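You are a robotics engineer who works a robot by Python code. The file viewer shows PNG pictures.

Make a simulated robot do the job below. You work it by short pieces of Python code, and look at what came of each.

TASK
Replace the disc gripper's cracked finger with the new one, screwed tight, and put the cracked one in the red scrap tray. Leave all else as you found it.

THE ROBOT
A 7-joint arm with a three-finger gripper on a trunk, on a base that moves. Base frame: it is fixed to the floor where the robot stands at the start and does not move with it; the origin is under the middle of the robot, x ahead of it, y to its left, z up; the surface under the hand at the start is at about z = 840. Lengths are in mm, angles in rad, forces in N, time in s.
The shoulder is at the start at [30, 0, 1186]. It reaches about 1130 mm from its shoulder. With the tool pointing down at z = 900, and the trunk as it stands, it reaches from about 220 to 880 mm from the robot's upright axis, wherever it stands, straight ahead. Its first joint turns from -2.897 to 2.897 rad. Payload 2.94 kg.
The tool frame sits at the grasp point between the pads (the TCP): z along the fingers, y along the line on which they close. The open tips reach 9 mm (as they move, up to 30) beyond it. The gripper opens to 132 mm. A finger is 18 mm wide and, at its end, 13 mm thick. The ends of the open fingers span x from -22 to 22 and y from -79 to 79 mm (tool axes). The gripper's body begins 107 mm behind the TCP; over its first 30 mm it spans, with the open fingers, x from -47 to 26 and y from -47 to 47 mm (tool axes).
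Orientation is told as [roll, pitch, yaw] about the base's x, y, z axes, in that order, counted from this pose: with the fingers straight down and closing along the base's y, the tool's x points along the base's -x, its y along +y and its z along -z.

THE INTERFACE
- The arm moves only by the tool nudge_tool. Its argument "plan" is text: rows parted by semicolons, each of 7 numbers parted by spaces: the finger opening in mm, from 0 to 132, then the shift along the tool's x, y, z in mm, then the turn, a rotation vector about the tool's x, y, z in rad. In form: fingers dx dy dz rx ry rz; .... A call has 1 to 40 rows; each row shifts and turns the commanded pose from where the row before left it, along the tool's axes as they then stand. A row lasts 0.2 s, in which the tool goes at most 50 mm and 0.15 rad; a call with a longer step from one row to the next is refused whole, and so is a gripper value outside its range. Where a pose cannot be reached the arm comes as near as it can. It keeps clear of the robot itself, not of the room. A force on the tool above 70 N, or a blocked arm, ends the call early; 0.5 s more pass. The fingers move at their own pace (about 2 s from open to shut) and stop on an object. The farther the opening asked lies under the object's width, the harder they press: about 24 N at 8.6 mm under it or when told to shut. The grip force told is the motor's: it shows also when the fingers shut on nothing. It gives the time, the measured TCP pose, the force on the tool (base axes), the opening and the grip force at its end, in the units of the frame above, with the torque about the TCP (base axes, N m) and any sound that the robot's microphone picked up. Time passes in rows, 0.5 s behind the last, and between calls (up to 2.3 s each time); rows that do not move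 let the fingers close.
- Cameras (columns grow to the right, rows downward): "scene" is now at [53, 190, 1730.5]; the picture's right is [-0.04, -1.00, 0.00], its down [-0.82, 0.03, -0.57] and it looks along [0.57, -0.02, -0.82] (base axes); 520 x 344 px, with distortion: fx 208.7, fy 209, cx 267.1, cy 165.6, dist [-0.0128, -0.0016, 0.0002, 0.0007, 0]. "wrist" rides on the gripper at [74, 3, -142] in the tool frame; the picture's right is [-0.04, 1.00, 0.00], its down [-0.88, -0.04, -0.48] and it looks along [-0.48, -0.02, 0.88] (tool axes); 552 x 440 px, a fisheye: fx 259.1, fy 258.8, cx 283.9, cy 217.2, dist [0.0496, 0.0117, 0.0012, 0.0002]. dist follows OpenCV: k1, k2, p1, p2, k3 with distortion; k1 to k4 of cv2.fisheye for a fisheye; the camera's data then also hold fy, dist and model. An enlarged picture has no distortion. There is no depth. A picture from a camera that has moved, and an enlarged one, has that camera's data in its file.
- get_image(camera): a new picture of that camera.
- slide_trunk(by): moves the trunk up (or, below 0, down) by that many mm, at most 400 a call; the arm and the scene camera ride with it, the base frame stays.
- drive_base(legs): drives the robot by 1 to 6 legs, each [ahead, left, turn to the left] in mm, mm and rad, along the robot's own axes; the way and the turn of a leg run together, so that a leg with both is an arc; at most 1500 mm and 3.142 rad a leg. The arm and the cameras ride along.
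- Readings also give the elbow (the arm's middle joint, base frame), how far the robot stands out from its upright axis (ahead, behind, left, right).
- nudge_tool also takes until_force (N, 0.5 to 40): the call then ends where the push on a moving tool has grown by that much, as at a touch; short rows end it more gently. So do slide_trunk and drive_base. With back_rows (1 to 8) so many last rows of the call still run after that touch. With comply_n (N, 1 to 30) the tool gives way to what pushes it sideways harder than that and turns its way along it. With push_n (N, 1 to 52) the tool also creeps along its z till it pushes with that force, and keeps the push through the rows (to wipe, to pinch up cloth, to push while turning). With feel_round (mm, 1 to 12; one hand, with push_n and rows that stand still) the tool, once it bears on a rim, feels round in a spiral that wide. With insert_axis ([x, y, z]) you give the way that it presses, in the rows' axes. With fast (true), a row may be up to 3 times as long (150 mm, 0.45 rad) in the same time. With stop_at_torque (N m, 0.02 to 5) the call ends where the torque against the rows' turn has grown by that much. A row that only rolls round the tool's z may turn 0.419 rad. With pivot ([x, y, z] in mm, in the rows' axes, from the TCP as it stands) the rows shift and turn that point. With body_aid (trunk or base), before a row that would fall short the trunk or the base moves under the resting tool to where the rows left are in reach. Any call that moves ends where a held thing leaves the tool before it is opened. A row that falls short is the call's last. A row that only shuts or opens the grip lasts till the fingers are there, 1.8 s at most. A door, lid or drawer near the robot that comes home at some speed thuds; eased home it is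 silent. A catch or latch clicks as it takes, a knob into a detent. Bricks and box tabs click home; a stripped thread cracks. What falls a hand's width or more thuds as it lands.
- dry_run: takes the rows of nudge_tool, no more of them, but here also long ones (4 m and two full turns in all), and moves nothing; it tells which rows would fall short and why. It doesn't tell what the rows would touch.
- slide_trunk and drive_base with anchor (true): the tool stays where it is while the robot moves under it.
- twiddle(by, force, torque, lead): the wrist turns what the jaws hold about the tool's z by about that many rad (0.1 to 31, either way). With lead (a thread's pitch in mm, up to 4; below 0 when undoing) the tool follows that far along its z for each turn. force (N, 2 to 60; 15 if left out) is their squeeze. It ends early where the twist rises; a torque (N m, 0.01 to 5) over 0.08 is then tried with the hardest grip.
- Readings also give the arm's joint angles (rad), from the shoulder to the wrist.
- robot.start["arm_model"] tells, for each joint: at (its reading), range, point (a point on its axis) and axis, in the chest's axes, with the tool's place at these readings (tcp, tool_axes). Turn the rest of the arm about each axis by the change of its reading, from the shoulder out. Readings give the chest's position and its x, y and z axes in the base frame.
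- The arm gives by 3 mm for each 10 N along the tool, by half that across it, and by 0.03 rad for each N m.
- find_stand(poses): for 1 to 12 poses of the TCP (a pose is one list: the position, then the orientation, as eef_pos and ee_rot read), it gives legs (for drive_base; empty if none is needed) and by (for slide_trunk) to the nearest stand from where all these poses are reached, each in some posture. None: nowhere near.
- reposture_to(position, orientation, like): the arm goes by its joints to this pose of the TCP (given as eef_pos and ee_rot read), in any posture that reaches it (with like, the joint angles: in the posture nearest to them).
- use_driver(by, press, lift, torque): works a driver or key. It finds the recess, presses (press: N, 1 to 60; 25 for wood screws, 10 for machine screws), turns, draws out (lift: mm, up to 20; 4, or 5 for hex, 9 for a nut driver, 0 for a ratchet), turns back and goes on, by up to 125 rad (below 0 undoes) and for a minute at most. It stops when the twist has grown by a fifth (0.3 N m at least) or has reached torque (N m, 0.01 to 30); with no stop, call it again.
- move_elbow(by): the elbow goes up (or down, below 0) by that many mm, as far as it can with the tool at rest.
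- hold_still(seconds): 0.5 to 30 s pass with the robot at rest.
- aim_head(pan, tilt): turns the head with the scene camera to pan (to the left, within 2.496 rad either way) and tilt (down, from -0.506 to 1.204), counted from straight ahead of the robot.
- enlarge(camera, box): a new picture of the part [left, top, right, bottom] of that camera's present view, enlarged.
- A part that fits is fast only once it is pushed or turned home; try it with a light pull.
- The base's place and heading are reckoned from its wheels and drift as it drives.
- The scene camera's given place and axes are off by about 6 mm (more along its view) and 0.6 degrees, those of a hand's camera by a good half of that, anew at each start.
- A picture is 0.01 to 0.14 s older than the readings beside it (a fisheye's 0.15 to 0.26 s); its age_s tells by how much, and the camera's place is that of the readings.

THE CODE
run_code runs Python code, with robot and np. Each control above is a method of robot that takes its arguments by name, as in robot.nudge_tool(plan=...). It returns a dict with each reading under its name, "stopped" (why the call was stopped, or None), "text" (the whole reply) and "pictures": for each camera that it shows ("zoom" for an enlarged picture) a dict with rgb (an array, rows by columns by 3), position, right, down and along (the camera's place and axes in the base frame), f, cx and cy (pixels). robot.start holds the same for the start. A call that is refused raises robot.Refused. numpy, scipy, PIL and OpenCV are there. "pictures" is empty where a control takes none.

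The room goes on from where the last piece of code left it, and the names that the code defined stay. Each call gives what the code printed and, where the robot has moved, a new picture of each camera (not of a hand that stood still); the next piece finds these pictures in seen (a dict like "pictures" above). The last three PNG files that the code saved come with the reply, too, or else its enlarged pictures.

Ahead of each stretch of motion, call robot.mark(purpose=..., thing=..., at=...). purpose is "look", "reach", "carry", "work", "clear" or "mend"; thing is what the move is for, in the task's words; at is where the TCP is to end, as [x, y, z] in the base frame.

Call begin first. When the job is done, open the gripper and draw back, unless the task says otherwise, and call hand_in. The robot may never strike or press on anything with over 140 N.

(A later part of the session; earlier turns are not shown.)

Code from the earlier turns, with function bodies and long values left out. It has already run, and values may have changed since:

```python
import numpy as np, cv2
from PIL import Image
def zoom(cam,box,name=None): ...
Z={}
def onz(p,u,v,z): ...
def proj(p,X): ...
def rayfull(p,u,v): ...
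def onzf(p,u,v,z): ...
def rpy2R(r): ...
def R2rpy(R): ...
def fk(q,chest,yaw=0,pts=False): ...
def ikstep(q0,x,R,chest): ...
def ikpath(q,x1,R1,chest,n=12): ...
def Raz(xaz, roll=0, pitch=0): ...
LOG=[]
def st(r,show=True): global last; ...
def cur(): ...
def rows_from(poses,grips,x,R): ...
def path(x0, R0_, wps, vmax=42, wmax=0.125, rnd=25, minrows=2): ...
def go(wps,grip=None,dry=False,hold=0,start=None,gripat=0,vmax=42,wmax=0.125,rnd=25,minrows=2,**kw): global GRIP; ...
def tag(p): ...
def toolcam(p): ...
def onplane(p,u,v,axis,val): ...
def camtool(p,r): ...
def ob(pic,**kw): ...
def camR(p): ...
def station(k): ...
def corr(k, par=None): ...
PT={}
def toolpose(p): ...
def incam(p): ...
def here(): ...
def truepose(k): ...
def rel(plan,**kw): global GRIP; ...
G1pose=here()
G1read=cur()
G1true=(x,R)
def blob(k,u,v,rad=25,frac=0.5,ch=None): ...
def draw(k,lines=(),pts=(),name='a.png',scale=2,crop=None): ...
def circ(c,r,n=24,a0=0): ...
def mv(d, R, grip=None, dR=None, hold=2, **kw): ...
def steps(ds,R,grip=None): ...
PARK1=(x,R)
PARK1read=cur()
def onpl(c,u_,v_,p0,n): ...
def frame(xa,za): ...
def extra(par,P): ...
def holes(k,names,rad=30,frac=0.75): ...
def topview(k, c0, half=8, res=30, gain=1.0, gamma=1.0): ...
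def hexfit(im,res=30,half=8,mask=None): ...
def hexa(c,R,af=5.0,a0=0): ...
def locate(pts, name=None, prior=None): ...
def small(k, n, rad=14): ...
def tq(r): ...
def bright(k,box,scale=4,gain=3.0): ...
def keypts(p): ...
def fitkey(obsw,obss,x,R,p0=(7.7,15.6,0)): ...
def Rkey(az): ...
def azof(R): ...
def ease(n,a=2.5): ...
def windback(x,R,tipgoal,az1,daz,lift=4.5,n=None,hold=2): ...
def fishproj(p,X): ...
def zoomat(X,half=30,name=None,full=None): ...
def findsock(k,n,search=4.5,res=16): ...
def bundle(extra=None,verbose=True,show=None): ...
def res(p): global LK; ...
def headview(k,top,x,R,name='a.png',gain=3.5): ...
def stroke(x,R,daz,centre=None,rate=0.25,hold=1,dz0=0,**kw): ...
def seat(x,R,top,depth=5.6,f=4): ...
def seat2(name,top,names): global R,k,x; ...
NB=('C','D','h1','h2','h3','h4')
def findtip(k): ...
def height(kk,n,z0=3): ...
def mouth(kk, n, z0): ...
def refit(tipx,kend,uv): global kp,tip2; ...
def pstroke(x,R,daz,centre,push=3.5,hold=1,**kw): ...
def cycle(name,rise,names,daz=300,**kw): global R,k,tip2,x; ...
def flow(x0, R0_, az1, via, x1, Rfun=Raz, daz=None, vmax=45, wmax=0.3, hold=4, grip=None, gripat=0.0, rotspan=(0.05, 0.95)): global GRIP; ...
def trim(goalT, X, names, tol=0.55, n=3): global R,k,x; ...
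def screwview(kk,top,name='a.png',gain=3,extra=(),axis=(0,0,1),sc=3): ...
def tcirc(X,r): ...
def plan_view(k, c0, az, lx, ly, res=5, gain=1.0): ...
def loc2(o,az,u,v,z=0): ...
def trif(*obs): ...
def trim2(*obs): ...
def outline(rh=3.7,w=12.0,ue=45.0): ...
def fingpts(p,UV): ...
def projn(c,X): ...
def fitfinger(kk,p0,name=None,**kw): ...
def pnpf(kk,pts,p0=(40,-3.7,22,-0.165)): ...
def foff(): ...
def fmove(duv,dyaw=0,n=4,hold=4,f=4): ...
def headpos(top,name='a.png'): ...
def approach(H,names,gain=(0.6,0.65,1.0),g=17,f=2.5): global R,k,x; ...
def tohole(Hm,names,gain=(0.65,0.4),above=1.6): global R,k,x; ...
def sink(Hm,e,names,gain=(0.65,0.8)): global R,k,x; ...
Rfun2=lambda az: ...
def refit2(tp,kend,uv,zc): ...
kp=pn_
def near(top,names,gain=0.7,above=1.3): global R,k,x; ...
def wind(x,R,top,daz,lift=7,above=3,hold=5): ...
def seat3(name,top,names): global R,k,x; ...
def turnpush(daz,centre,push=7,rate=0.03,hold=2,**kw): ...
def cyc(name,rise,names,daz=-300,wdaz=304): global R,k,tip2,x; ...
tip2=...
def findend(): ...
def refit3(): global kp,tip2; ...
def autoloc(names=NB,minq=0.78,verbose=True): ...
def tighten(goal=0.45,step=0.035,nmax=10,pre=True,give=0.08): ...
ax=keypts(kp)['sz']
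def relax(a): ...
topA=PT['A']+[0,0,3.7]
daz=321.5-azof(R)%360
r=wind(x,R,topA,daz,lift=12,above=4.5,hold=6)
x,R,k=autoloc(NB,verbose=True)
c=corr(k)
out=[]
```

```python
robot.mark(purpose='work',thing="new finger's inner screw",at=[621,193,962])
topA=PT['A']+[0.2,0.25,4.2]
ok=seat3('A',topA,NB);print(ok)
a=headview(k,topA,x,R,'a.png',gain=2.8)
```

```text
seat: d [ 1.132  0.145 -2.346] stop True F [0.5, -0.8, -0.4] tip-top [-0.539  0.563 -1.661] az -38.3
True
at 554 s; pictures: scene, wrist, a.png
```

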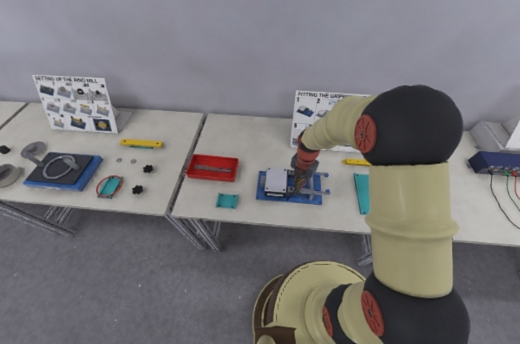

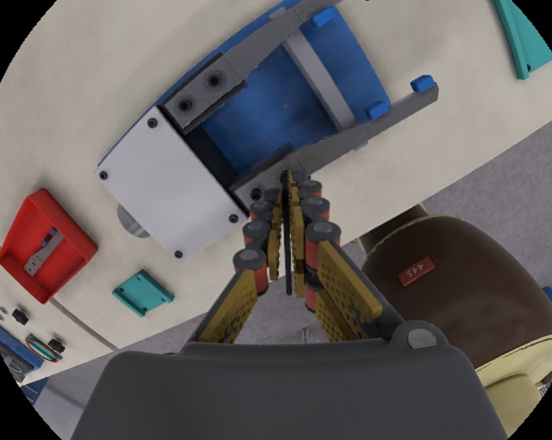

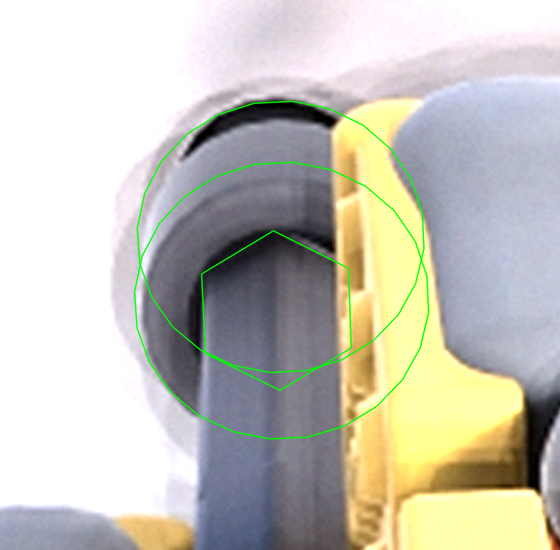

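```python
for j in range(2):
    r=turnpush(-7,PT['A'],push=5,rate=0.025,hold=3);x,R,k=autoloc(NB,verbose=False);print('  push',x+R@tip2-topA,azof(R)%360,r['contact_force'],r['moment'],r['stopped'])
    if (x+R@tip2-topA)[2]<-3.0: break
print(mouth(k,'A',4.0))
a=headview(k,PT['A']+[0,0,4.2],x,R,'a.png',gain=2.8)
```

```text
push [-0.618  0.602 -4.565] 314.59828819610715 [0.8, 0.1, 4.3] [0.0, -0.08, 0.0] None
5.0
at 556 s; pictures: scene, wrist, a.png
```

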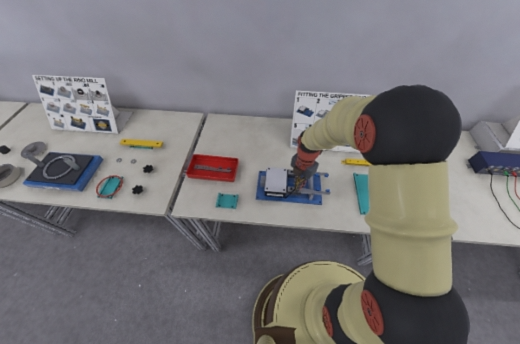

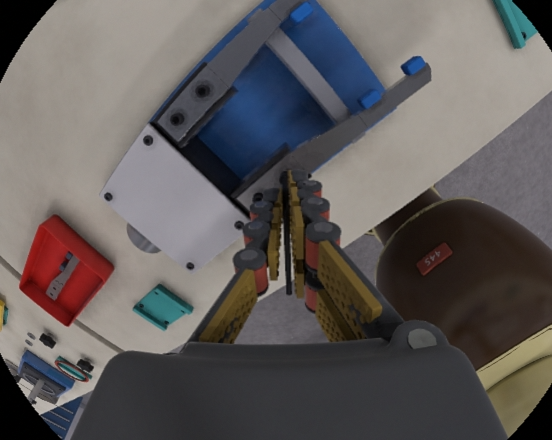

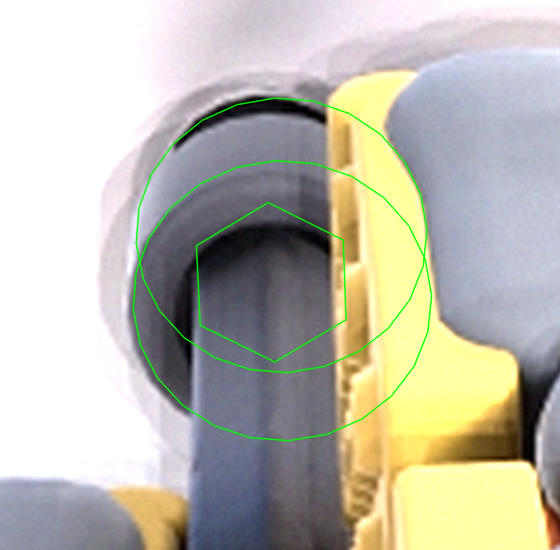

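```python
az1=azof(R)%360
r=pstroke(x,R,24-az1,PT['A'],push=6,hold=3,stop_at_torque=0.15)
x,R,k=autoloc(NB,verbose=False);print(x+R@tip2-PT['A'],azof(R)%360,mouth(k,'A',3.2))
a=headview(k,PT['A']+[0,0,3.2],x,R,'a.png',gain=2.8)
```

```text
t 564.0 stopped None pos [621.7, 185.8, 962.2] rot [-0.011, -0.016, -2.723] F [1.5, 1.3, 7.1] M [0.07, -0.09, 0.03] w 5.0 gf 22.0 q [-0.065, 0.066, 0.66, 1.817, 0.007, 0.614, 2.78]
  Mtip,F [-0.017  0.03   0.026] [1.5 1.3 7.1]
[-0.394 -0.395 -0.626] 24.036353900805665 3.45
at 564 s; pictures: scene, wrist, a.png
```

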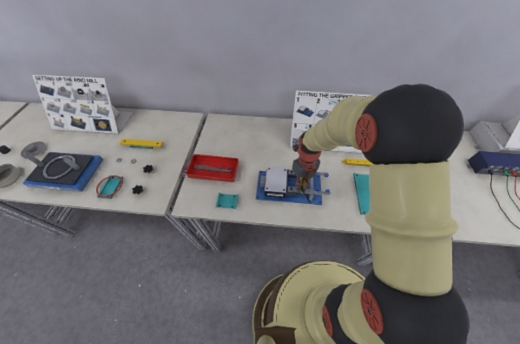

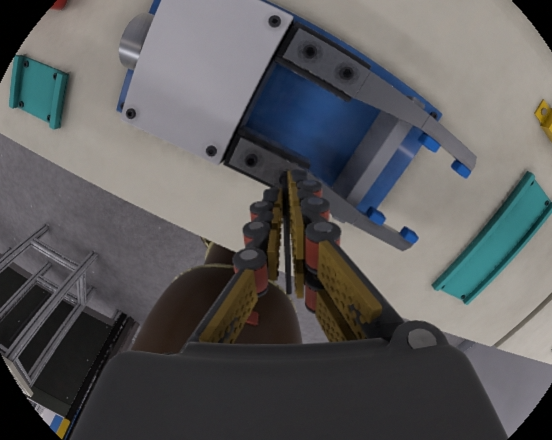

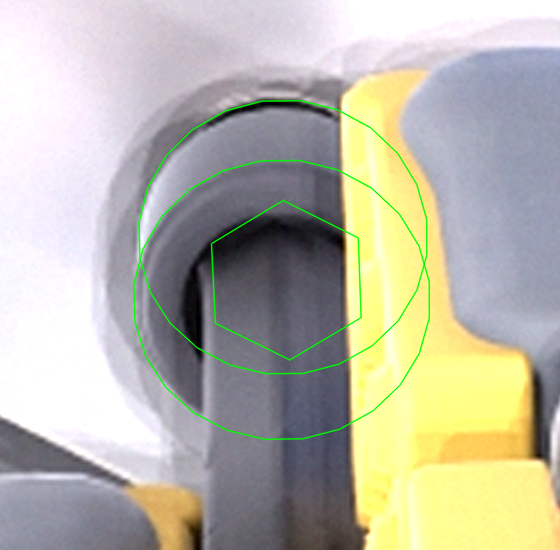

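```python
robot.mark(purpose='work',thing="new finger's inner screw",at=[621,186,961])
res=cyc('A',3.4,NB);print(res)
```

```text
tip [ 8.76  -0.241 47.866] 12.2
  seat: d [ 0.431  0.261 -1.09 ] stop False F [-0.1, 0.2, 1.2] tip-top [-0.198  0.245 -4.526] az -32.0
t 579.1 stopped None pos [620.9, 185.1, 959.7] rot [-0.002, -0.025, -2.654] F [-3.9, 0.6, 7.1] M [0.06, 0.13, 0.02] w 5.0 gf 22.3 q [-0.072, 0.072, 0.66, 1.81, -0.012, 0.618, 2.735]
  Mtip,F [ 0.004 -0.011  0.001] [-3.9  0.6  7.1]
  after [-0.054 -0.263 -1.828] 27.94304306351467 mouth 2.27 turned 300.0195721202616
(np.float64(2.5666122996659397), None)
at 579 s; pictures: scene, wrist, a.png
```

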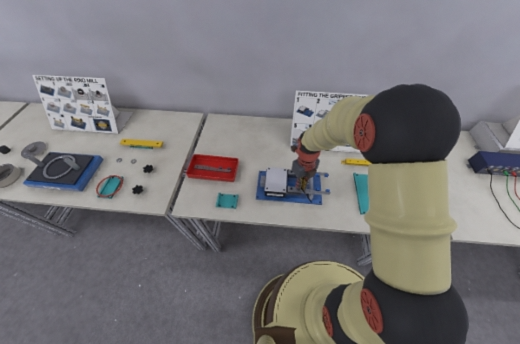

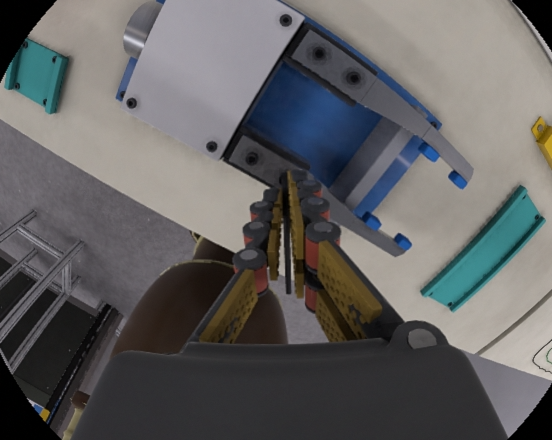

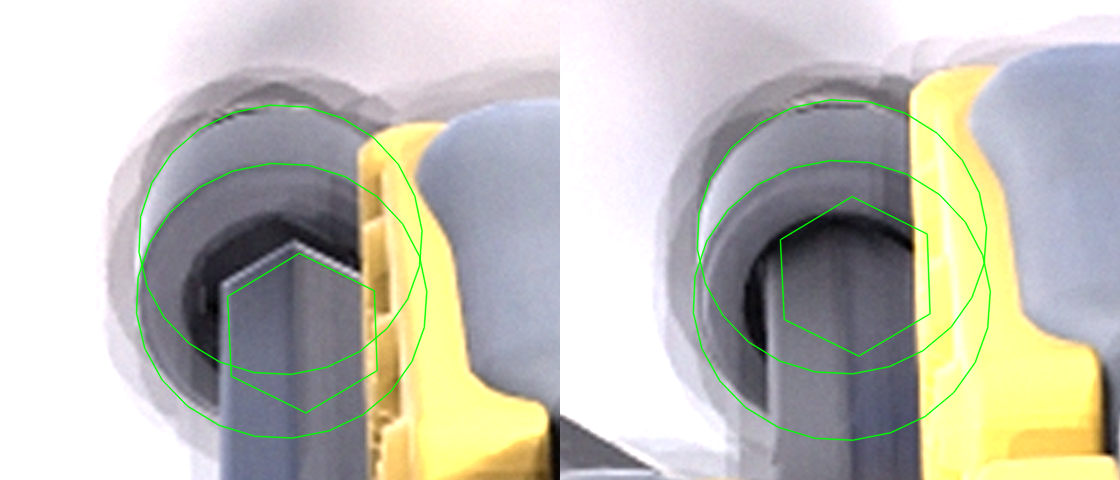

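```python
def cyc(name,rise,names,daz=-300,wdaz=304,lift=8.5,above=4.3):
    global x,R,k,tip2
    top=PT[name]+[0,0,rise]
    if wdaz: wind(x,R,top,wdaz,lift=lift,above=above,hold=5)
    x,R,k=autoloc(names,verbose=False);tp,q=findtip(k);print('  tip',tp,q)
    if q>5: tip2=np.r_[tp[:2],tip2[2]]
    a=headview(k,top,x,R,None,gain=2.8)
    if not seat3(name,top,names): Image.fromarray(a).save('a.png');return None,None
    az0=azof(R)%360
    for j in range(3):
        if (x+R@tip2-top)[2]<-3.0: break
        turnpush(-7,top,push=6,rate=0.025,hold=3);x,R,k=autoloc(names,verbose=False);print('  push',x+R@tip2-top,azof(R))
    else:
        if (x+R@tip2-top)[2]>-3.0: Image.fromarray(a).save('a.png');return None,None
    az1=azof(R)%360;goal=max(az0+daz,28 if name=='B' else 24)
    r=pstroke(x,R,goal-az1,PT[name],push=6,hold=3,stop_at_torque=0.15)
    x,R,k=autoloc(names,verbose=False);turned=(az0-azof(R))%360;m=mouth(k,name,rise-turned/360);b=headview(k,PT[name]+[0,0,m],x,R,None,gain=2.8);print('  after',x+R@tip2-PT[name],azof(R),'mouth',m,'turned',turned)
    Image.fromarray(np.hstack([a[:480],b[:480]])).save('a.png')
    return rise-turned/360,r['stopped']
res=cyc('A',2.4,NB,daz=-304);print(res)
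```

```text
tip [ 8.919 -0.235 47.866] 14.9
  seat: d [-1.603 -1.338 -1.396] stop False F [2.4, -0.4, 0.2] tip-top [-0.312  0.211 -2.895] az -27.9
  push [-0.216  0.163 -4.297] -34.56840299904565
t 596.0 stopped None pos [621.0, 185.0, 959.8] rot [-0.005, -0.023, -2.661] F [-1.5, 0.6, 7.9] M [0.04, 0.08, 0.02] w 5.0 gf 22.8 q [-0.068, 0.073, 0.66, 1.812, -0.005, 0.616, 2.731]
  Mtip,F [-0.021  0.061  0.01 ] [-1.5  0.6  7.9]
  after [-0.155 -0.07  -2.67 ] 27.610238307738438 mouth 1.65 turned 304.4988589571188
(np.float64(1.5541698362302254), None)
at 596 s; pictures: scene, wrist, a.png
```

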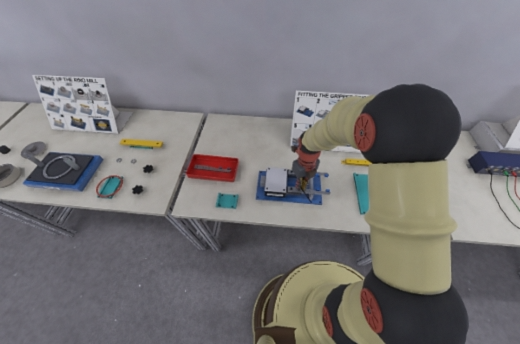

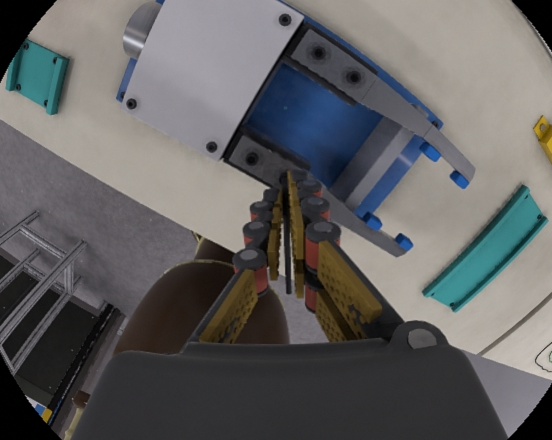

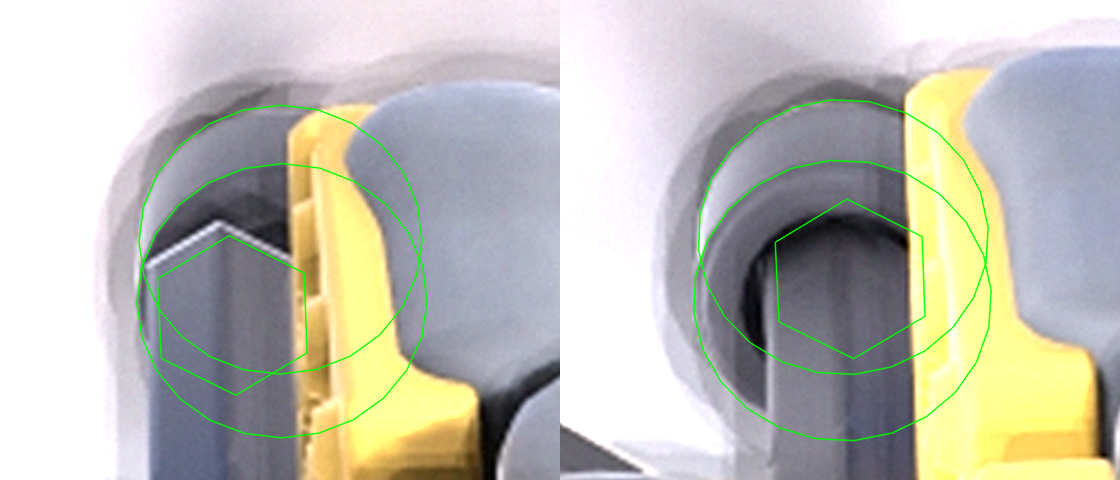

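```python
res=cyc('A',1.55,NB,daz=-304,wdaz=303,lift=9,above=4.8);print(res)
```

```text
tip [ 8.921 -0.286 47.866] 15.2
  seat: d [ 0.116 -0.337 -2.27 ] stop True F [-0.5, 1.2, 0.7] tip-top [ 0.374 -0.216 -1.218] az -29.1
  push [ 0.036  0.228 -5.093] -36.333106976161844
t 612.8 stopped None pos [621.3, 184.5, 957.9] rot [0.001, -0.026, -2.669] F [-4.0, 4.7, 7.6] M [0.16, 0.11, 0.04] w 5.0 gf 22.4 q [-0.072, 0.072, 0.668, 1.806, -0.017, 0.616, 2.754]
  Mtip,F [-0.094 -0.031 -0.006] [-4.   4.7  7.6]
  after [-0.189 -0.63  -3.827] 27.19673589566546 mouth 0.61 turned 303.68070932943976
(np.float64(0.7064424740848896), None)
at 613 s; pictures: scene, wrist, a.png
```

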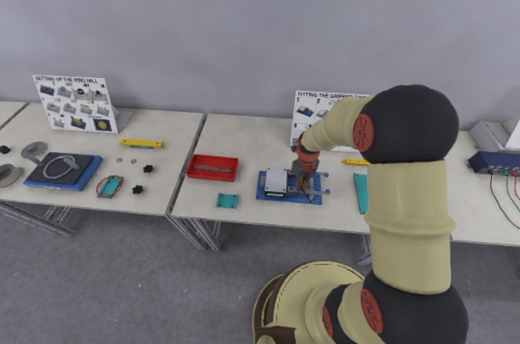

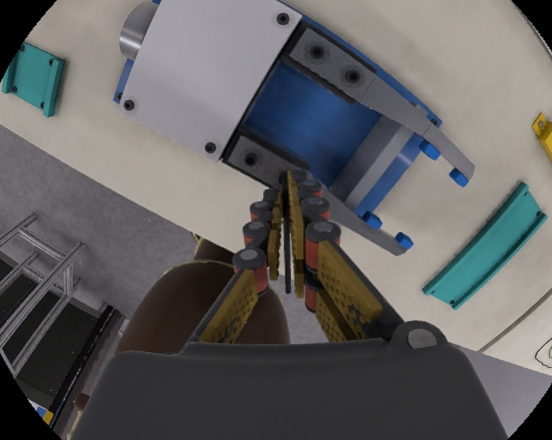

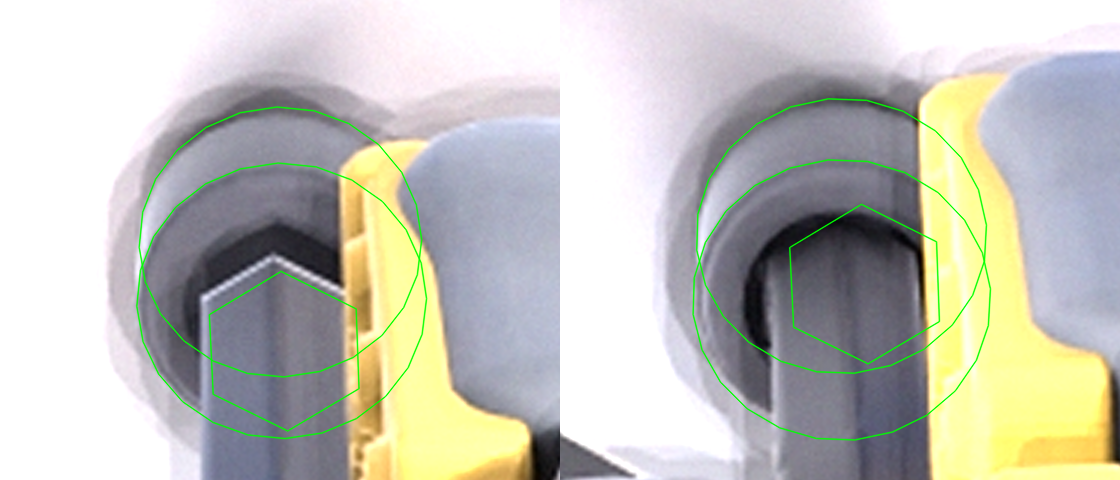

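```python
res=cyc('A',0.6,NB,daz=-300,wdaz=303,lift=9,above=4.8);print(res);print(last['text'])
```

```text
tip [ 9.243 -0.374 47.866] 16.3
  seat: d [-1.484  1.245 -1.008] stop False F [0.1, -0.5, 0.0] tip-top [-0.16   0.403 -2.912] az -30.3
  push [ 0.087  0.367 -4.634] -36.63828187828844
t 628.8 stopped stopped in row 35: the torque grew by the amount asked; the commanded pose is now the measured one pos [623.7, 182.2, 957.0] rot [-0.012, -0.027, -2.289] F [-2.6, 0.2, 2.5] M [0.02, 0.09, 0.0] w 5.0 gf 22.2 q [-0.066, 0.086, 0.653, 1.808, -0.016, 0.621, 2.367]
  Mtip,F [-0.006 -0.024 -0.018] [-2.6  0.2  2.5]
  after [-0.265 -0.503 -4.292] 46.46880092525545 mouth 0.06 turned 283.2492019758415
(np.float64(-0.18680333882178202), 'stopped in row 35: the torque grew by the amount asked; the commanded pose is now the measured one')
time_s: 628.8
eef_pos: [623.7, 182.2, 957.0]
ee_rot: [-0.012, -0.027, -2.289]
contact_force: [-2.6, 0.2, 2.5]
moment: [0.02, 0.09, 0.0]
grip_width: 5.0
grasp_force: 22.2
joint angles: [-0.066, 0.086, 0.653, 1.808, -0.016, 0.621, 2.367]
elbow: [360.9, 166.1, 1546.4]
joints allow a turn about the tool's z of: [0.524, -5.236]
trunk travel left (down, up): [-250.0, 290.0]
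robot x, y, heading: [129.6, 152.6, -0.006]
stands out: [570.0, 296.0, 273.0, 270.0]
chest position: [135.7, 155.3, 1185.0]
chest axes: [[1.0, -0.0012, -0.0035], [0.0012, 1.0, -0.0012], [0.0035, 0.0011, 1.0]]
head pan, tilt: [-0.035, 0.96]
stopped in row 35: the torque grew by the amount asked; the commanded pose is now the measured one
at 629 s; pictures: scene, wrist, a.png
```

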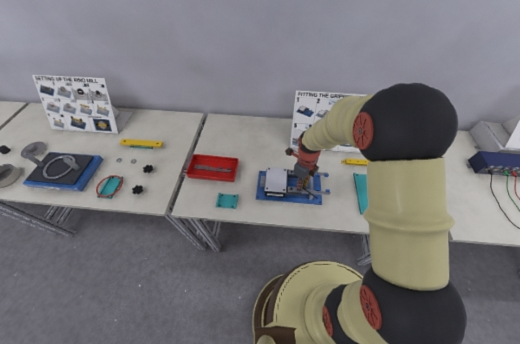

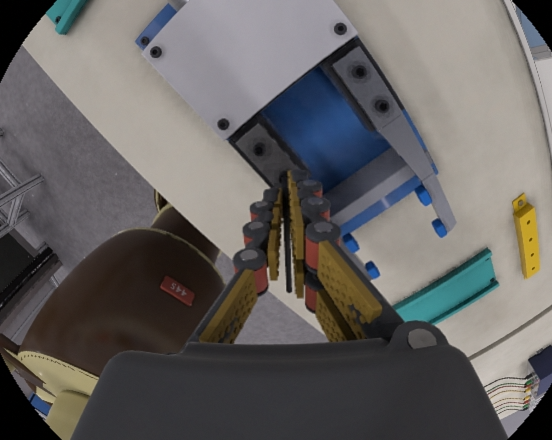

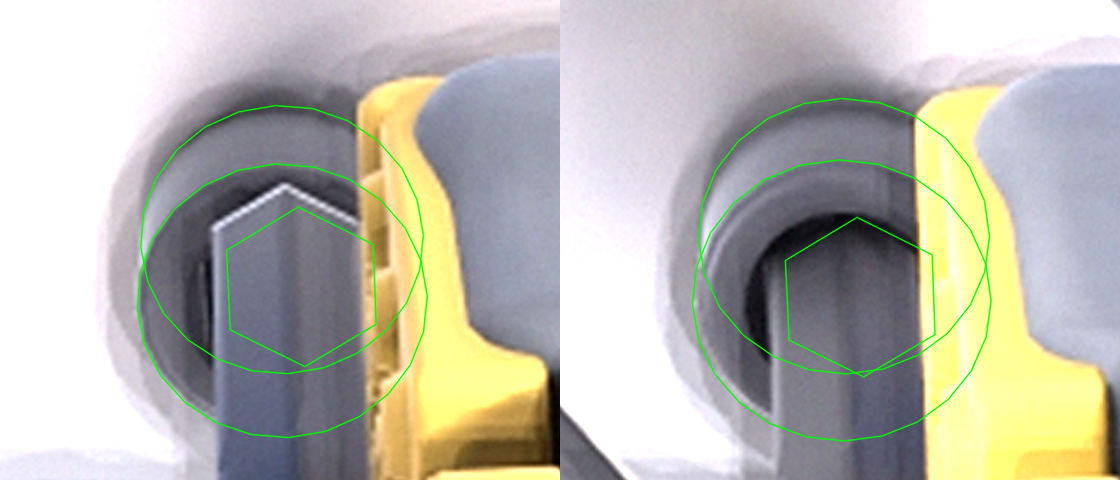

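```python
TQ=[]
m=tighten(goal=0.56,step=0.09,nmax=5,pre=True);print(m,last['joints allow a turn about the tool\'s z of'] if 'joints allow a turn about the tool\'s z of' in last else last['joint angles'])
```

```text
0 yaw -2.378 Mtip [-0.002 -0.028  0.004] F [-2.6  0.   7.1] w 5.0 22.3 None []
1 yaw -2.461 Mtip [-0.137  0.06   0.165] F [-2.7  3.5  7. ] w 5.1 22.2 None []
2 yaw -2.547 Mtip [-0.071  0.091  0.227] F [-2.   0.6  4.6] w 5.1 22.5 None []
3 yaw -2.643 Mtip [-0.102  0.151  0.266] F [0.2 0.8 3.3] w 5.1 22.7 None []
4 yaw -2.729 Mtip [-0.01   0.109  0.299] F [-1.5  0.9  4.8] w 5.1 22.3 None []
0.29880129425464313 [0.175, -5.76]
at 637 s; pictures: scene, wrist
```

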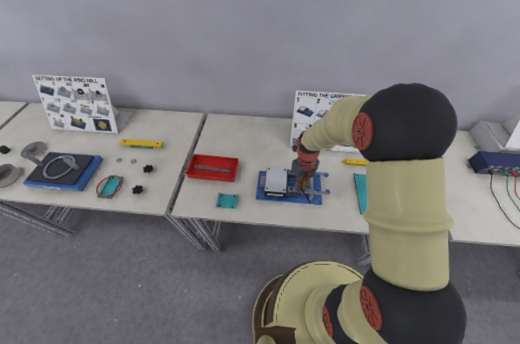

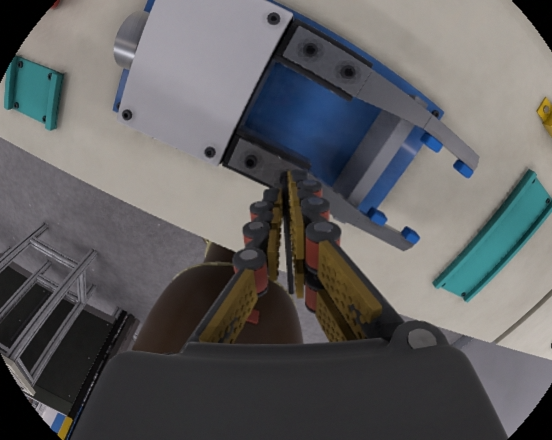

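```python
ax=keypts(kp)['sz']
m=relax(0.09)
x,R,k=autoloc(NB,verbose=False);print(x+R@tip2-PT['A'],azof(R))
top=PT['A'].copy()
wind(x,R,top,89.5-azof(R),lift=8.5,above=4.0,hold=5)
x,R,k=autoloc(NB,verbose=False);print(azof(R));refit3();print(x+R@tip2-top)
a=headview(k,top,x,R,'a.png',gain=2.8)
```

```text
yaw -2.649 Mtip [-0.023 -0.01   0.026] F [-1.1  2.8  6.3] w 4.6
[-0.086  0.088 -4.72 ] 28.39488046882087
89.2896965392857
end (281, np.float64(294.5)) key [ 8.359 14.716  0.018] 1.0031901062223334 14.4
[ 8.94  -0.08  47.911]
[ 0.112 -0.501  2.243]
at 641 s; pictures: scene, wrist, a.png
```

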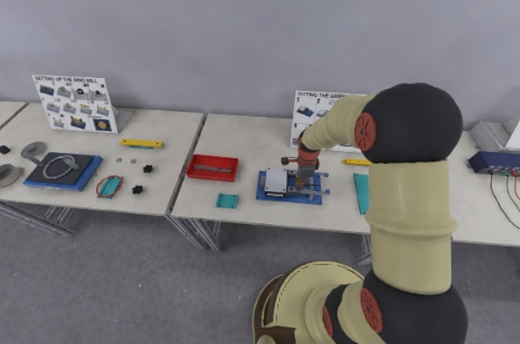

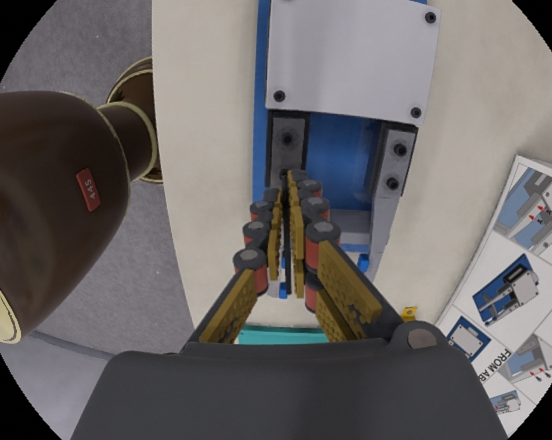

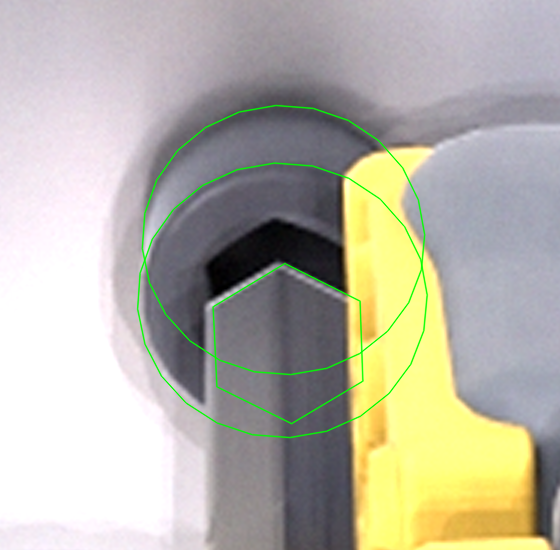

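```python
ok=seat3('A',top,NB);print(ok)
if ok and (x+R@tip2-top)[2]>-3.5:
    r=turnpush(-3,top,push=6,rate=0.02,hold=4,stop_at_torque=0.12);x,R,k=autoloc(NB,verbose=False);print('  push',x+R@tip2-top,azof(R),tq(r),r['stopped'])
a=headview(k,top,x,R,'a.png',gain=2.8)
```

```text
seat: d [-0.112  0.501 -2.243] stop False F [-0.4, 0.2, 2.7] tip-top [ 0.087 -0.406 -4.534] az 89.2
True
at 643 s; pictures: scene, wrist, a.png
```

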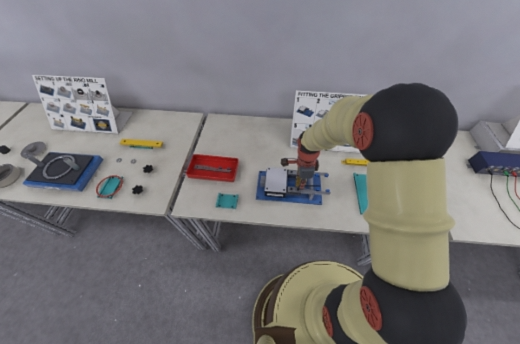

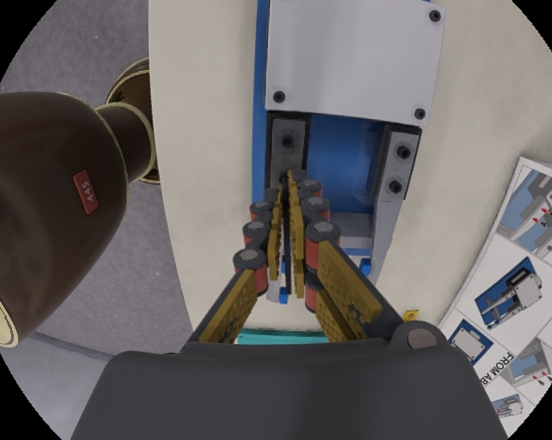

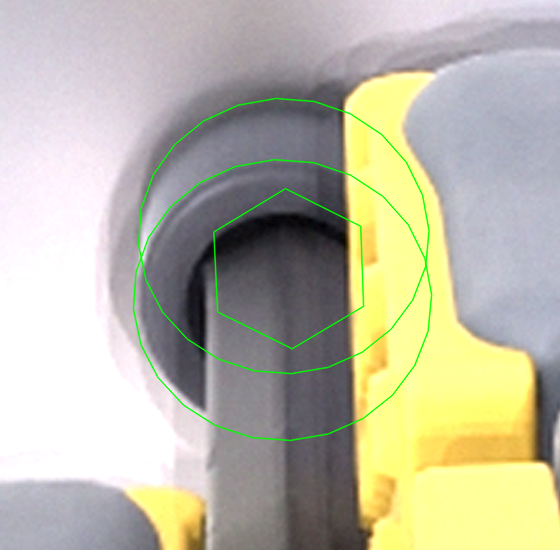

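```python
robot.mark(purpose='work',thing="new finger's inner screw",at=[623,181,957])
m=tighten(goal=0.56,step=0.14,nmax=6,pre=False);print(m)
```

```text
0 yaw -1.714 Mtip [-0.2    0.218  0.375] F [2.2 1.1 2.3] w 4.9 22.7 None []
1 yaw -1.848 Mtip [-0.155  0.269  0.462] F [ 4.4  0.1 -1.4] w 4.9 22.8 None []
2 yaw -1.984 Mtip [-0.145  0.12   0.474] F [-1.4  2.2  2.7] w 5.6 22.3 None []
3 yaw -2.127 Mtip [-0.106  0.216  0.61 ] F [2.1 3.7 1.2] w 5.6 22.5 None []
0.609653597761072
at 649 s; pictures: scene, wrist
```

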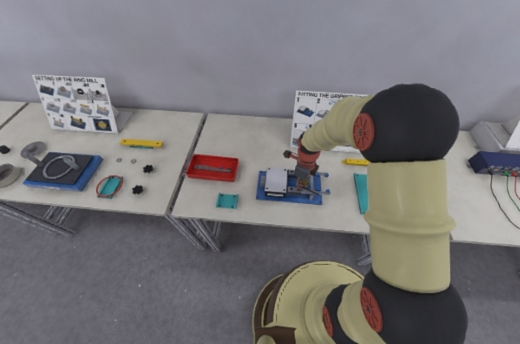

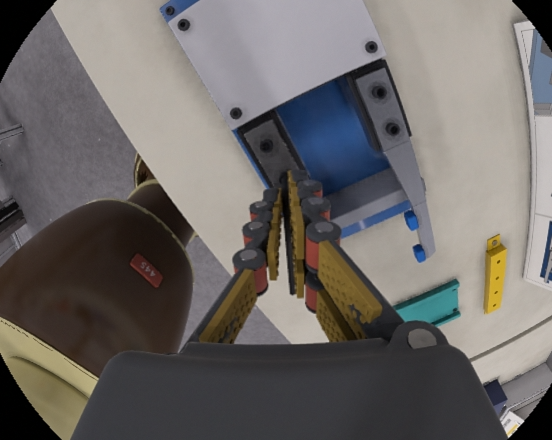

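```python
import os
print(os.getcwd(),sorted(os.listdir('.'))[:200])
print([kk for kk in Z.keys()][:80])
p=zoom('scene',[285,85,385,160],'a.png')
```

```text
/workdir/runs/start0 ['.link', '.mark', '.new', '.shown', 'a.png', 'b.png', 'c.png', 'now.json', 'pics', 'printed.txt']
['w_key', 'w_new', 'w_scr', 's_key', 's_fix', 's_new', 'w1_key', 'w1_yel', 'w1_scr', 's1_board', 'w1_fix', 'w1_new', 's1_key', 's1_fix', 's1_yel', 's2_board', 'w2_key', 'w2_fing', 's2_hand', 's2_yel', 'w2_tips', 'w2_fix', 's2_yel2', 's2_new', 'w3_key', 'w3_key2', 'w3_fix', 'w4_key', 's4', 'w5_key', 'w6_key', 'w7_key', 'w7_yel', 'w7_yel2', 's7_yel', 'w8_yel', 's8_yel', 'w8_yel2', 'w9_yel', 'w9_yel2', 'w10_yel', 's10_yel', 'w10_yel2', 'w11_key', 'w11_yel', 's11_yel', 'w11_new', 'w11_y1', 'w12_key', 's12_yel', 'w12_yel', 'w13_key', 's13_yel', 'w13_yel', 'w14_key', 'w14_fix', 's14_fix', 'w14_h', 's14_z', 'w15_key', 'w15_h', 's15_z', 'w16_key', 'w16_h', 's16_z', 'w17_key', 'w17_h', 's17_z', 'w18_key', 's18_z', 'w18_c', 'w19_key', 'w20_key', 'w20_h', 's20_z', 'w21_key', 's21_z', 'w21_h', 'w21_k2', 's21_f']
at 649 s; pictures: a.png
```

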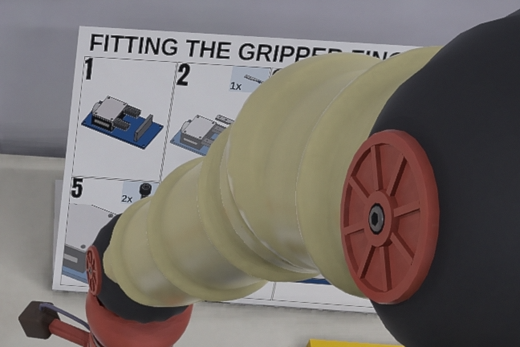

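```python
a=Z['s1_board']['rgb'];b=Z['s2_board']['rgb']
Image.fromarray(cv2.resize(a,None,fx=2,fy=2,interpolation=cv2.INTER_CUBIC)).save('a.png')
Image.fromarray(cv2.resize(b,None,fx=2,fy=2,interpolation=cv2.INTER_CUBIC)).save('b.png')
```

```text
at 649 s; pictures: a.png, b.png
```

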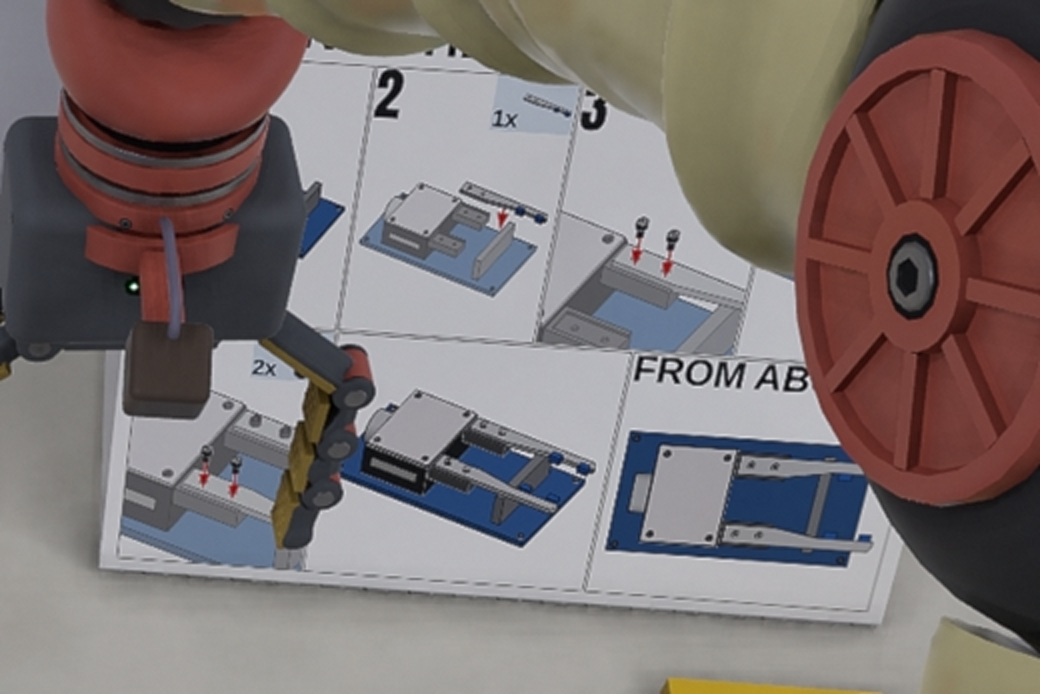

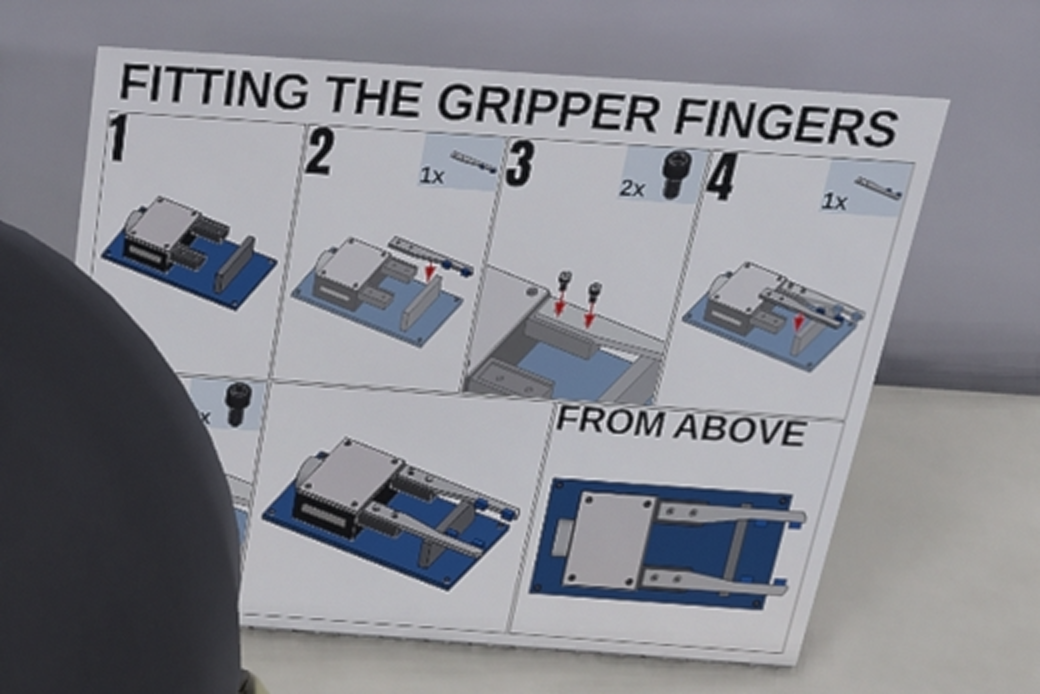

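```python
for i,l in enumerate(LOG[:34]):
    print(i,l.get('time_s'),l.get('eef_pos'),l.get('ee_rot'),'w',l.get('grip_width'),'F',l.get('contact_force'),'q',l.get('joint angles'),l.get('chest position'),(l.get('stopped') or '')[:30])
print('PARK1',PARK1,PARK1read)
print('G1',G1pose,G1read,G1true)
```

```text
0 1.8 [712.8, 236.6, 1129.0] [0.0, 0.001, 0.001] w 132.0 F [0.7, -0.4, 1.1] q [-0.15, 0.222, 0.218, 1.703, 0.0, 0.993, 0.152] [136.7, 154.4, 1184.8] 
1 5.9 [586.3, 518.2, 936.6] [-0.174, 0.002, 1.459] w 16.3 F [-0.5, -0.2, -0.5] q [-0.775, 0.342, 0.435, 1.787, -0.297, 0.482, -0.429] [135.3, 158.4, 1185.2] 
2 7.5 [587.4, 515.7, 889.3] [-0.207, -0.001, 1.452] w 12.6 F [0.0, -1.0, 0.4] q [-0.782, 0.391, 0.503, 1.756, -0.438, 0.387, -0.272] [135.5, 158.6, 1185.1] 
3 9.2 [592.5, 516.1, 874.3] [-0.207, -0.001, 1.452] w 12.6 F [-0.1, 0.0, -0.3] q [-0.775, 0.421, 0.517, 1.733, -0.459, 0.368, -0.255] [135.6, 158.7, 1185.1] 
4 10.2 [592.5, 516.3, 873.9] [-0.207, -0.001, 1.452] w 12.6 F [0.3, 0.1, -0.5] q [-0.775, 0.421, 0.518, 1.733, -0.459, 0.368, -0.255] [135.7, 158.8, 1185.1] stopped in row 3: the force on
5 11.6 [592.4, 516.2, 874.1] [-0.205, 0.001, 1.452] w 5.7 F [-0.6, -0.2, 0.2] q [-0.775, 0.422, 0.517, 1.733, -0.456, 0.37, -0.258] [135.6, 158.7, 1185.1] 
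6 19.0 [767.9, -277.2, 923.1] [1.363, -0.003, -1.694] w 5.7 F [-0.5, 0.1, -0.5] q [0.855, 0.572, 0.902, 1.33, 2.33, 1.126, -1.326] [136.1, 151.1, 1187.6] 
7 20.2 [783.4, -277.2, 896.8] [1.366, -0.003, -1.697] w 5.7 F [0.0, -0.8, -0.9] q [0.836, 0.646, 0.897, 1.267, 2.353, 1.126, -1.337] [136.3, 150.8, 1187.6] 
8 23.2 [782.4, -276.2, 879.0] [1.366, 0.003, -1.694] w 5.7 F [0.2, -1.7, -0.2] q [0.836, 0.686, 0.901, 1.239, 2.356, 1.14, -1.344] [136.2, 150.8, 1187.6] stopped in row 12: the force o
9 24.3 [782.4, -276.1, 878.8] [1.366, 0.003, -1.694] w 20.0 F [-1.1, 0.1, -0.8] q [0.836, 0.686, 0.901, 1.239, 2.356, 1.138, -1.342] [136.3, 150.8, 1187.6] 
10 27.8 [804.8, -248.7, 913.8] [-0.002, 0.112, -1.693] w 20.0 F [-0.2, 0.5, -0.3] q [0.593, 1.051, -0.065, 1.194, 0.117, 1.012, 1.033] [138.3, 150.9, 1188.0] 
11 29.3 [807.2, -245.3, 889.3] [-0.005, 0.114, -1.692] w 14.1 F [-0.2, -0.4, 0.5] q [0.59, 1.079, -0.051, 1.182, 0.12, 0.984, 1.033] [138.5, 150.9, 1188.0] 
12 30.8 [806.3, -246.3, 887.5] [-0.005, 0.115, -1.692] w 4.7 F [0.0, -0.3, 0.3] q [0.592, 1.077, -0.049, 1.185, 0.12, 0.983, 1.03] [138.6, 150.8, 1188.0] 
13 35.4 [630.1, 183.5, 977.0] [0.003, -0.005, -1.156] w 4.7 F [0.8, -1.1, -0.9] q [-0.065, 0.3, 0.206, 2.084, -0.007, 0.543, 1.225] [136.4, 155.1, 1188.1] 
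14 37.0 [630.4, 178.9, 961.5] [-0.007, -0.003, -1.147] w 4.7 F [-0.1, -0.5, -1.3] q [-0.054, 0.328, 0.218, 2.07, -0.009, 0.527, 1.208] [136.7, 155.2, 1188.1] 
15 38.0 [631.5, 181.5, 964.0] [-0.007, -0.003, -1.147] w 4.7 F [-0.6, 0.5, -0.6] q [-0.059, 0.326, 0.218, 2.07, -0.009, 0.529, 1.211] [136.6, 155.2, 1188.1] 
16 40.4 [631.0, 182.1, 956.7] [-0.007, -0.001, -1.147] w 4.7 F [0.0, 0.5, 0.6] q [-0.063, 0.337, 0.225, 2.066, -0.009, 0.515, 1.215] [136.6, 155.2, 1188.1] 
17 41.8 [631.1, 182.2, 957.0] [-0.007, -0.003, -1.147] w 4.7 F [0.4, -0.2, 0.0] q [-0.063, 0.335, 0.225, 2.066, -0.009, 0.515, 1.216] [136.6, 155.2, 1188.1] stopped in row 4: the force on
18 42.6 [631.3, 181.9, 957.1] [-0.002, 0.0, -1.103] w 4.7 F [-0.6, 0.2, 0.1] q [-0.059, 0.333, 0.227, 2.068, 0.002, 0.51, 1.159] [136.3, 155.3, 1188.1] 
19 43.4 [632.1, 182.6, 956.0] [-0.004, 0.0, -1.05] w 4.7 F [-0.4, 0.8, 0.7] q [-0.059, 0.337, 0.229, 2.065, 0.002, 0.513, 1.11] [136.5, 155.3, 1188.1] 
20 44.3 [632.3, 182.9, 956.0] [-0.001, 0.001, -1.002] w 4.7 F [0.2, 1.6, -1.2] q [-0.059, 0.333, 0.23, 2.066, 0.002, 0.508, 1.059] [136.5, 155.3, 1188.1] 
21 44.9 [633.3, 183.5, 956.8] [-0.003, 0.001, -0.953] w 4.7 F [0.5, -0.1, -1.9] q [-0.061, 0.333, 0.23, 2.065, 0.0, 0.51, 1.011] [136.8, 155.4, 1188.1] 
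22 45.5 [633.6, 183.7, 956.8] [-0.003, 0.001, -0.904] w 4.7 F [1.0, 0.0, 1.8] q [-0.061, 0.335, 0.23, 2.063, 0.0, 0.511, 0.963] [136.5, 155.3, 1188.1] 
23 46.1 [633.8, 183.9, 956.8] [0.001, -0.001, -0.855] w 4.7 F [-0.1, 1.5, 1.1] q [-0.061, 0.335, 0.232, 2.063, 0.002, 0.51, 0.915] [136.2, 155.3, 1188.1] 
24 46.9 [633.9, 182.9, 956.2] [-0.005, -0.001, -0.801] w 4.7 F [0.0, -0.9, 2.1] q [-0.065, 0.335, 0.232, 2.059, -0.009, 0.513, 0.873] [136.4, 155.0, 1188.1] 
25 47.5 [634.2, 183.4, 956.3] [-0.009, -0.005, -0.754] w 4.7 F [0.9, -1.4, -0.1] q [-0.07, 0.335, 0.232, 2.058, -0.017, 0.515, 0.838] [136.7, 154.9, 1188.1] 
26 50.9 [636.6, 189.5, 956.6] [-0.008, 0.006, -0.031] w 4.7 F [-1.5, -3.0, 7.4] q [-0.079, 0.337, 0.243, 2.039, -0.014, 0.525, 0.12] [136.6, 154.1, 1188.5] 
27 51.9 [635.6, 187.9, 964.0] [-0.009, 0.003, -0.028] w 4.7 F [0.3, 0.3, -0.1] q [-0.075, 0.321, 0.237, 2.044, -0.01, 0.539, 0.113] [137.6, 155.0, 1188.9] 
28 52.7 [636.0, 190.4, 969.3] [-0.009, 0.003, -0.028] w 4.7 F [0.7, -0.4, 0.5] q [-0.079, 0.312, 0.236, 2.047, -0.01, 0.546, 0.117] [137.5, 155.0, 1188.9] 
29 118.8 [627.3, 190.8, 965.2] [0.009, -0.21, 2.671] w 4.7 F [-0.3, 0.7, 0.2] q [-0.024, 0.169, 0.628, 1.689, 0.124, 0.845, -2.742] [136.2, 155.1, 1185.1] 
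30 123.3 [625.0, 185.4, 971.4] [-0.004, -0.062, -2.534] w 4.7 F [0.4, -0.2, -0.6] q [-0.084, 0.077, 0.646, 1.787, -0.042, 0.682, 2.649] [135.9, 155.3, 1185.1] 
31 125.9 [622.4, 183.6, 958.6] [-0.003, -0.061, -2.53] w 4.7 F [-1.0, -0.1, 1.4] q [-0.082, 0.089, 0.66, 1.787, -0.044, 0.656, 2.648] [135.7, 155.3, 1185.1] stopped in row 9: the force on
32 130.9 [621.3, 193.5, 958.4] [0.002, -0.054, 2.698] w 4.7 F [0.8, -2.3, -0.5] q [-0.068, 0.08, 0.663, 1.792, 0.045, 0.649, -2.669] [135.9, 155.0, 1185.1] 
33 131.4 [621.3, 193.4, 958.4] [-0.002, -0.056, 2.694] w 4.7 F [1.0, -1.6, 0.4] q [-0.066, 0.08, 0.663, 1.792, 0.049, 0.649, -2.669] [136.0, 155.0, 1185.1] 
PARK1 (array([ 781.028, -277.402,  879.162]), array([[ 0.122,  0.199,  0.972],
       [ 0.993, -0.027, -0.119],
       [ 0.002,  0.98 , -0.201]])) (array([ 782.4, -276.2,  879. ]), array([[ 0.123,  0.201,  0.972],
       [ 0.992, -0.028, -0.12 ],
       [ 0.003,  0.979, -0.203]]))
G1 (array([592.697, 514.461, 874.25 ]), array([[-0.119, -0.972,  0.204],
       [-0.993,  0.117, -0.025],
       [ 0.   , -0.205, -0.979]])) (array([592.5, 516.3, 873.9]), array([[-0.119, -0.972,  0.204],
       [-0.993,  0.116, -0.023],
       [-0.001, -0.206, -0.979]])) (array([591.891, 514.162, 874.661]), array([[-0.119, -0.972,  0.202],
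       [-0.993,  0.116, -0.025],
       [ 0.001, -0.204, -0.979]]))
at 649 s; pictures: none, as the robot has not moved
```

```python
def sheet(keys,name,w=3):
    ims=[cv2.resize(Z[kk]['rgb'],(480,380)) for kk in keys]
    for im,kk in zip(ims,keys): cv2.putText(im,kk,(5,20),0,0.7,(255,0,0),2)
    while len(ims)%w: ims.append(np.zeros_like(ims[0]))
    Image.fromarray(np.vstack([np.hstack(ims[i:i+w]) for i in range(0,len(ims),w)])).save(name)
sheet(['w_key','s_key','w2_key','w3_key','w4_key','w5_key','w6_key','s4','w7_key'],'a.png')
sheet(['w7_yel','s7_yel','w8_yel','s8_yel','w9_yel','w10_yel','s10_yel','w11_key','s11_yel'],'b.png')
print(len(os.listdir('pics')),sorted(os.listdir('pics'))[:40])
```

```text
3218 ['000_scene.json', '000_scene.png', '000_wrist.json', '000_wrist.png', '001_scene.json', '001_scene.png', '001_wrist.json', '001_wrist.png', '002_zoom.json', '002_zoom.png', '003_zoom.json', '003_zoom.png', '004_zoom.json', '004_zoom.png', '005_zoom.json', '005_zoom.png', '006_zoom.json', '006_zoom.png', '007_zoom.json', '007_zoom.png', '008_zoom.json', '008_zoom.png', '009_zoom.json', '009_zoom.png', '010_zoom.json', '010_zoom.png', '011_zoom.json', '011_zoom.png', '012_zoom.json', '012_zoom.png', '013_zoom.json', '013_zoom.png', '015_scene.json', '015_scene.png', '015_wrist.json', '015_wrist.png', '017_scene.json', '017_scene.png', '017_wrist.json', '017_wrist.png']
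at 649 s; pictures: a.png, b.png
```

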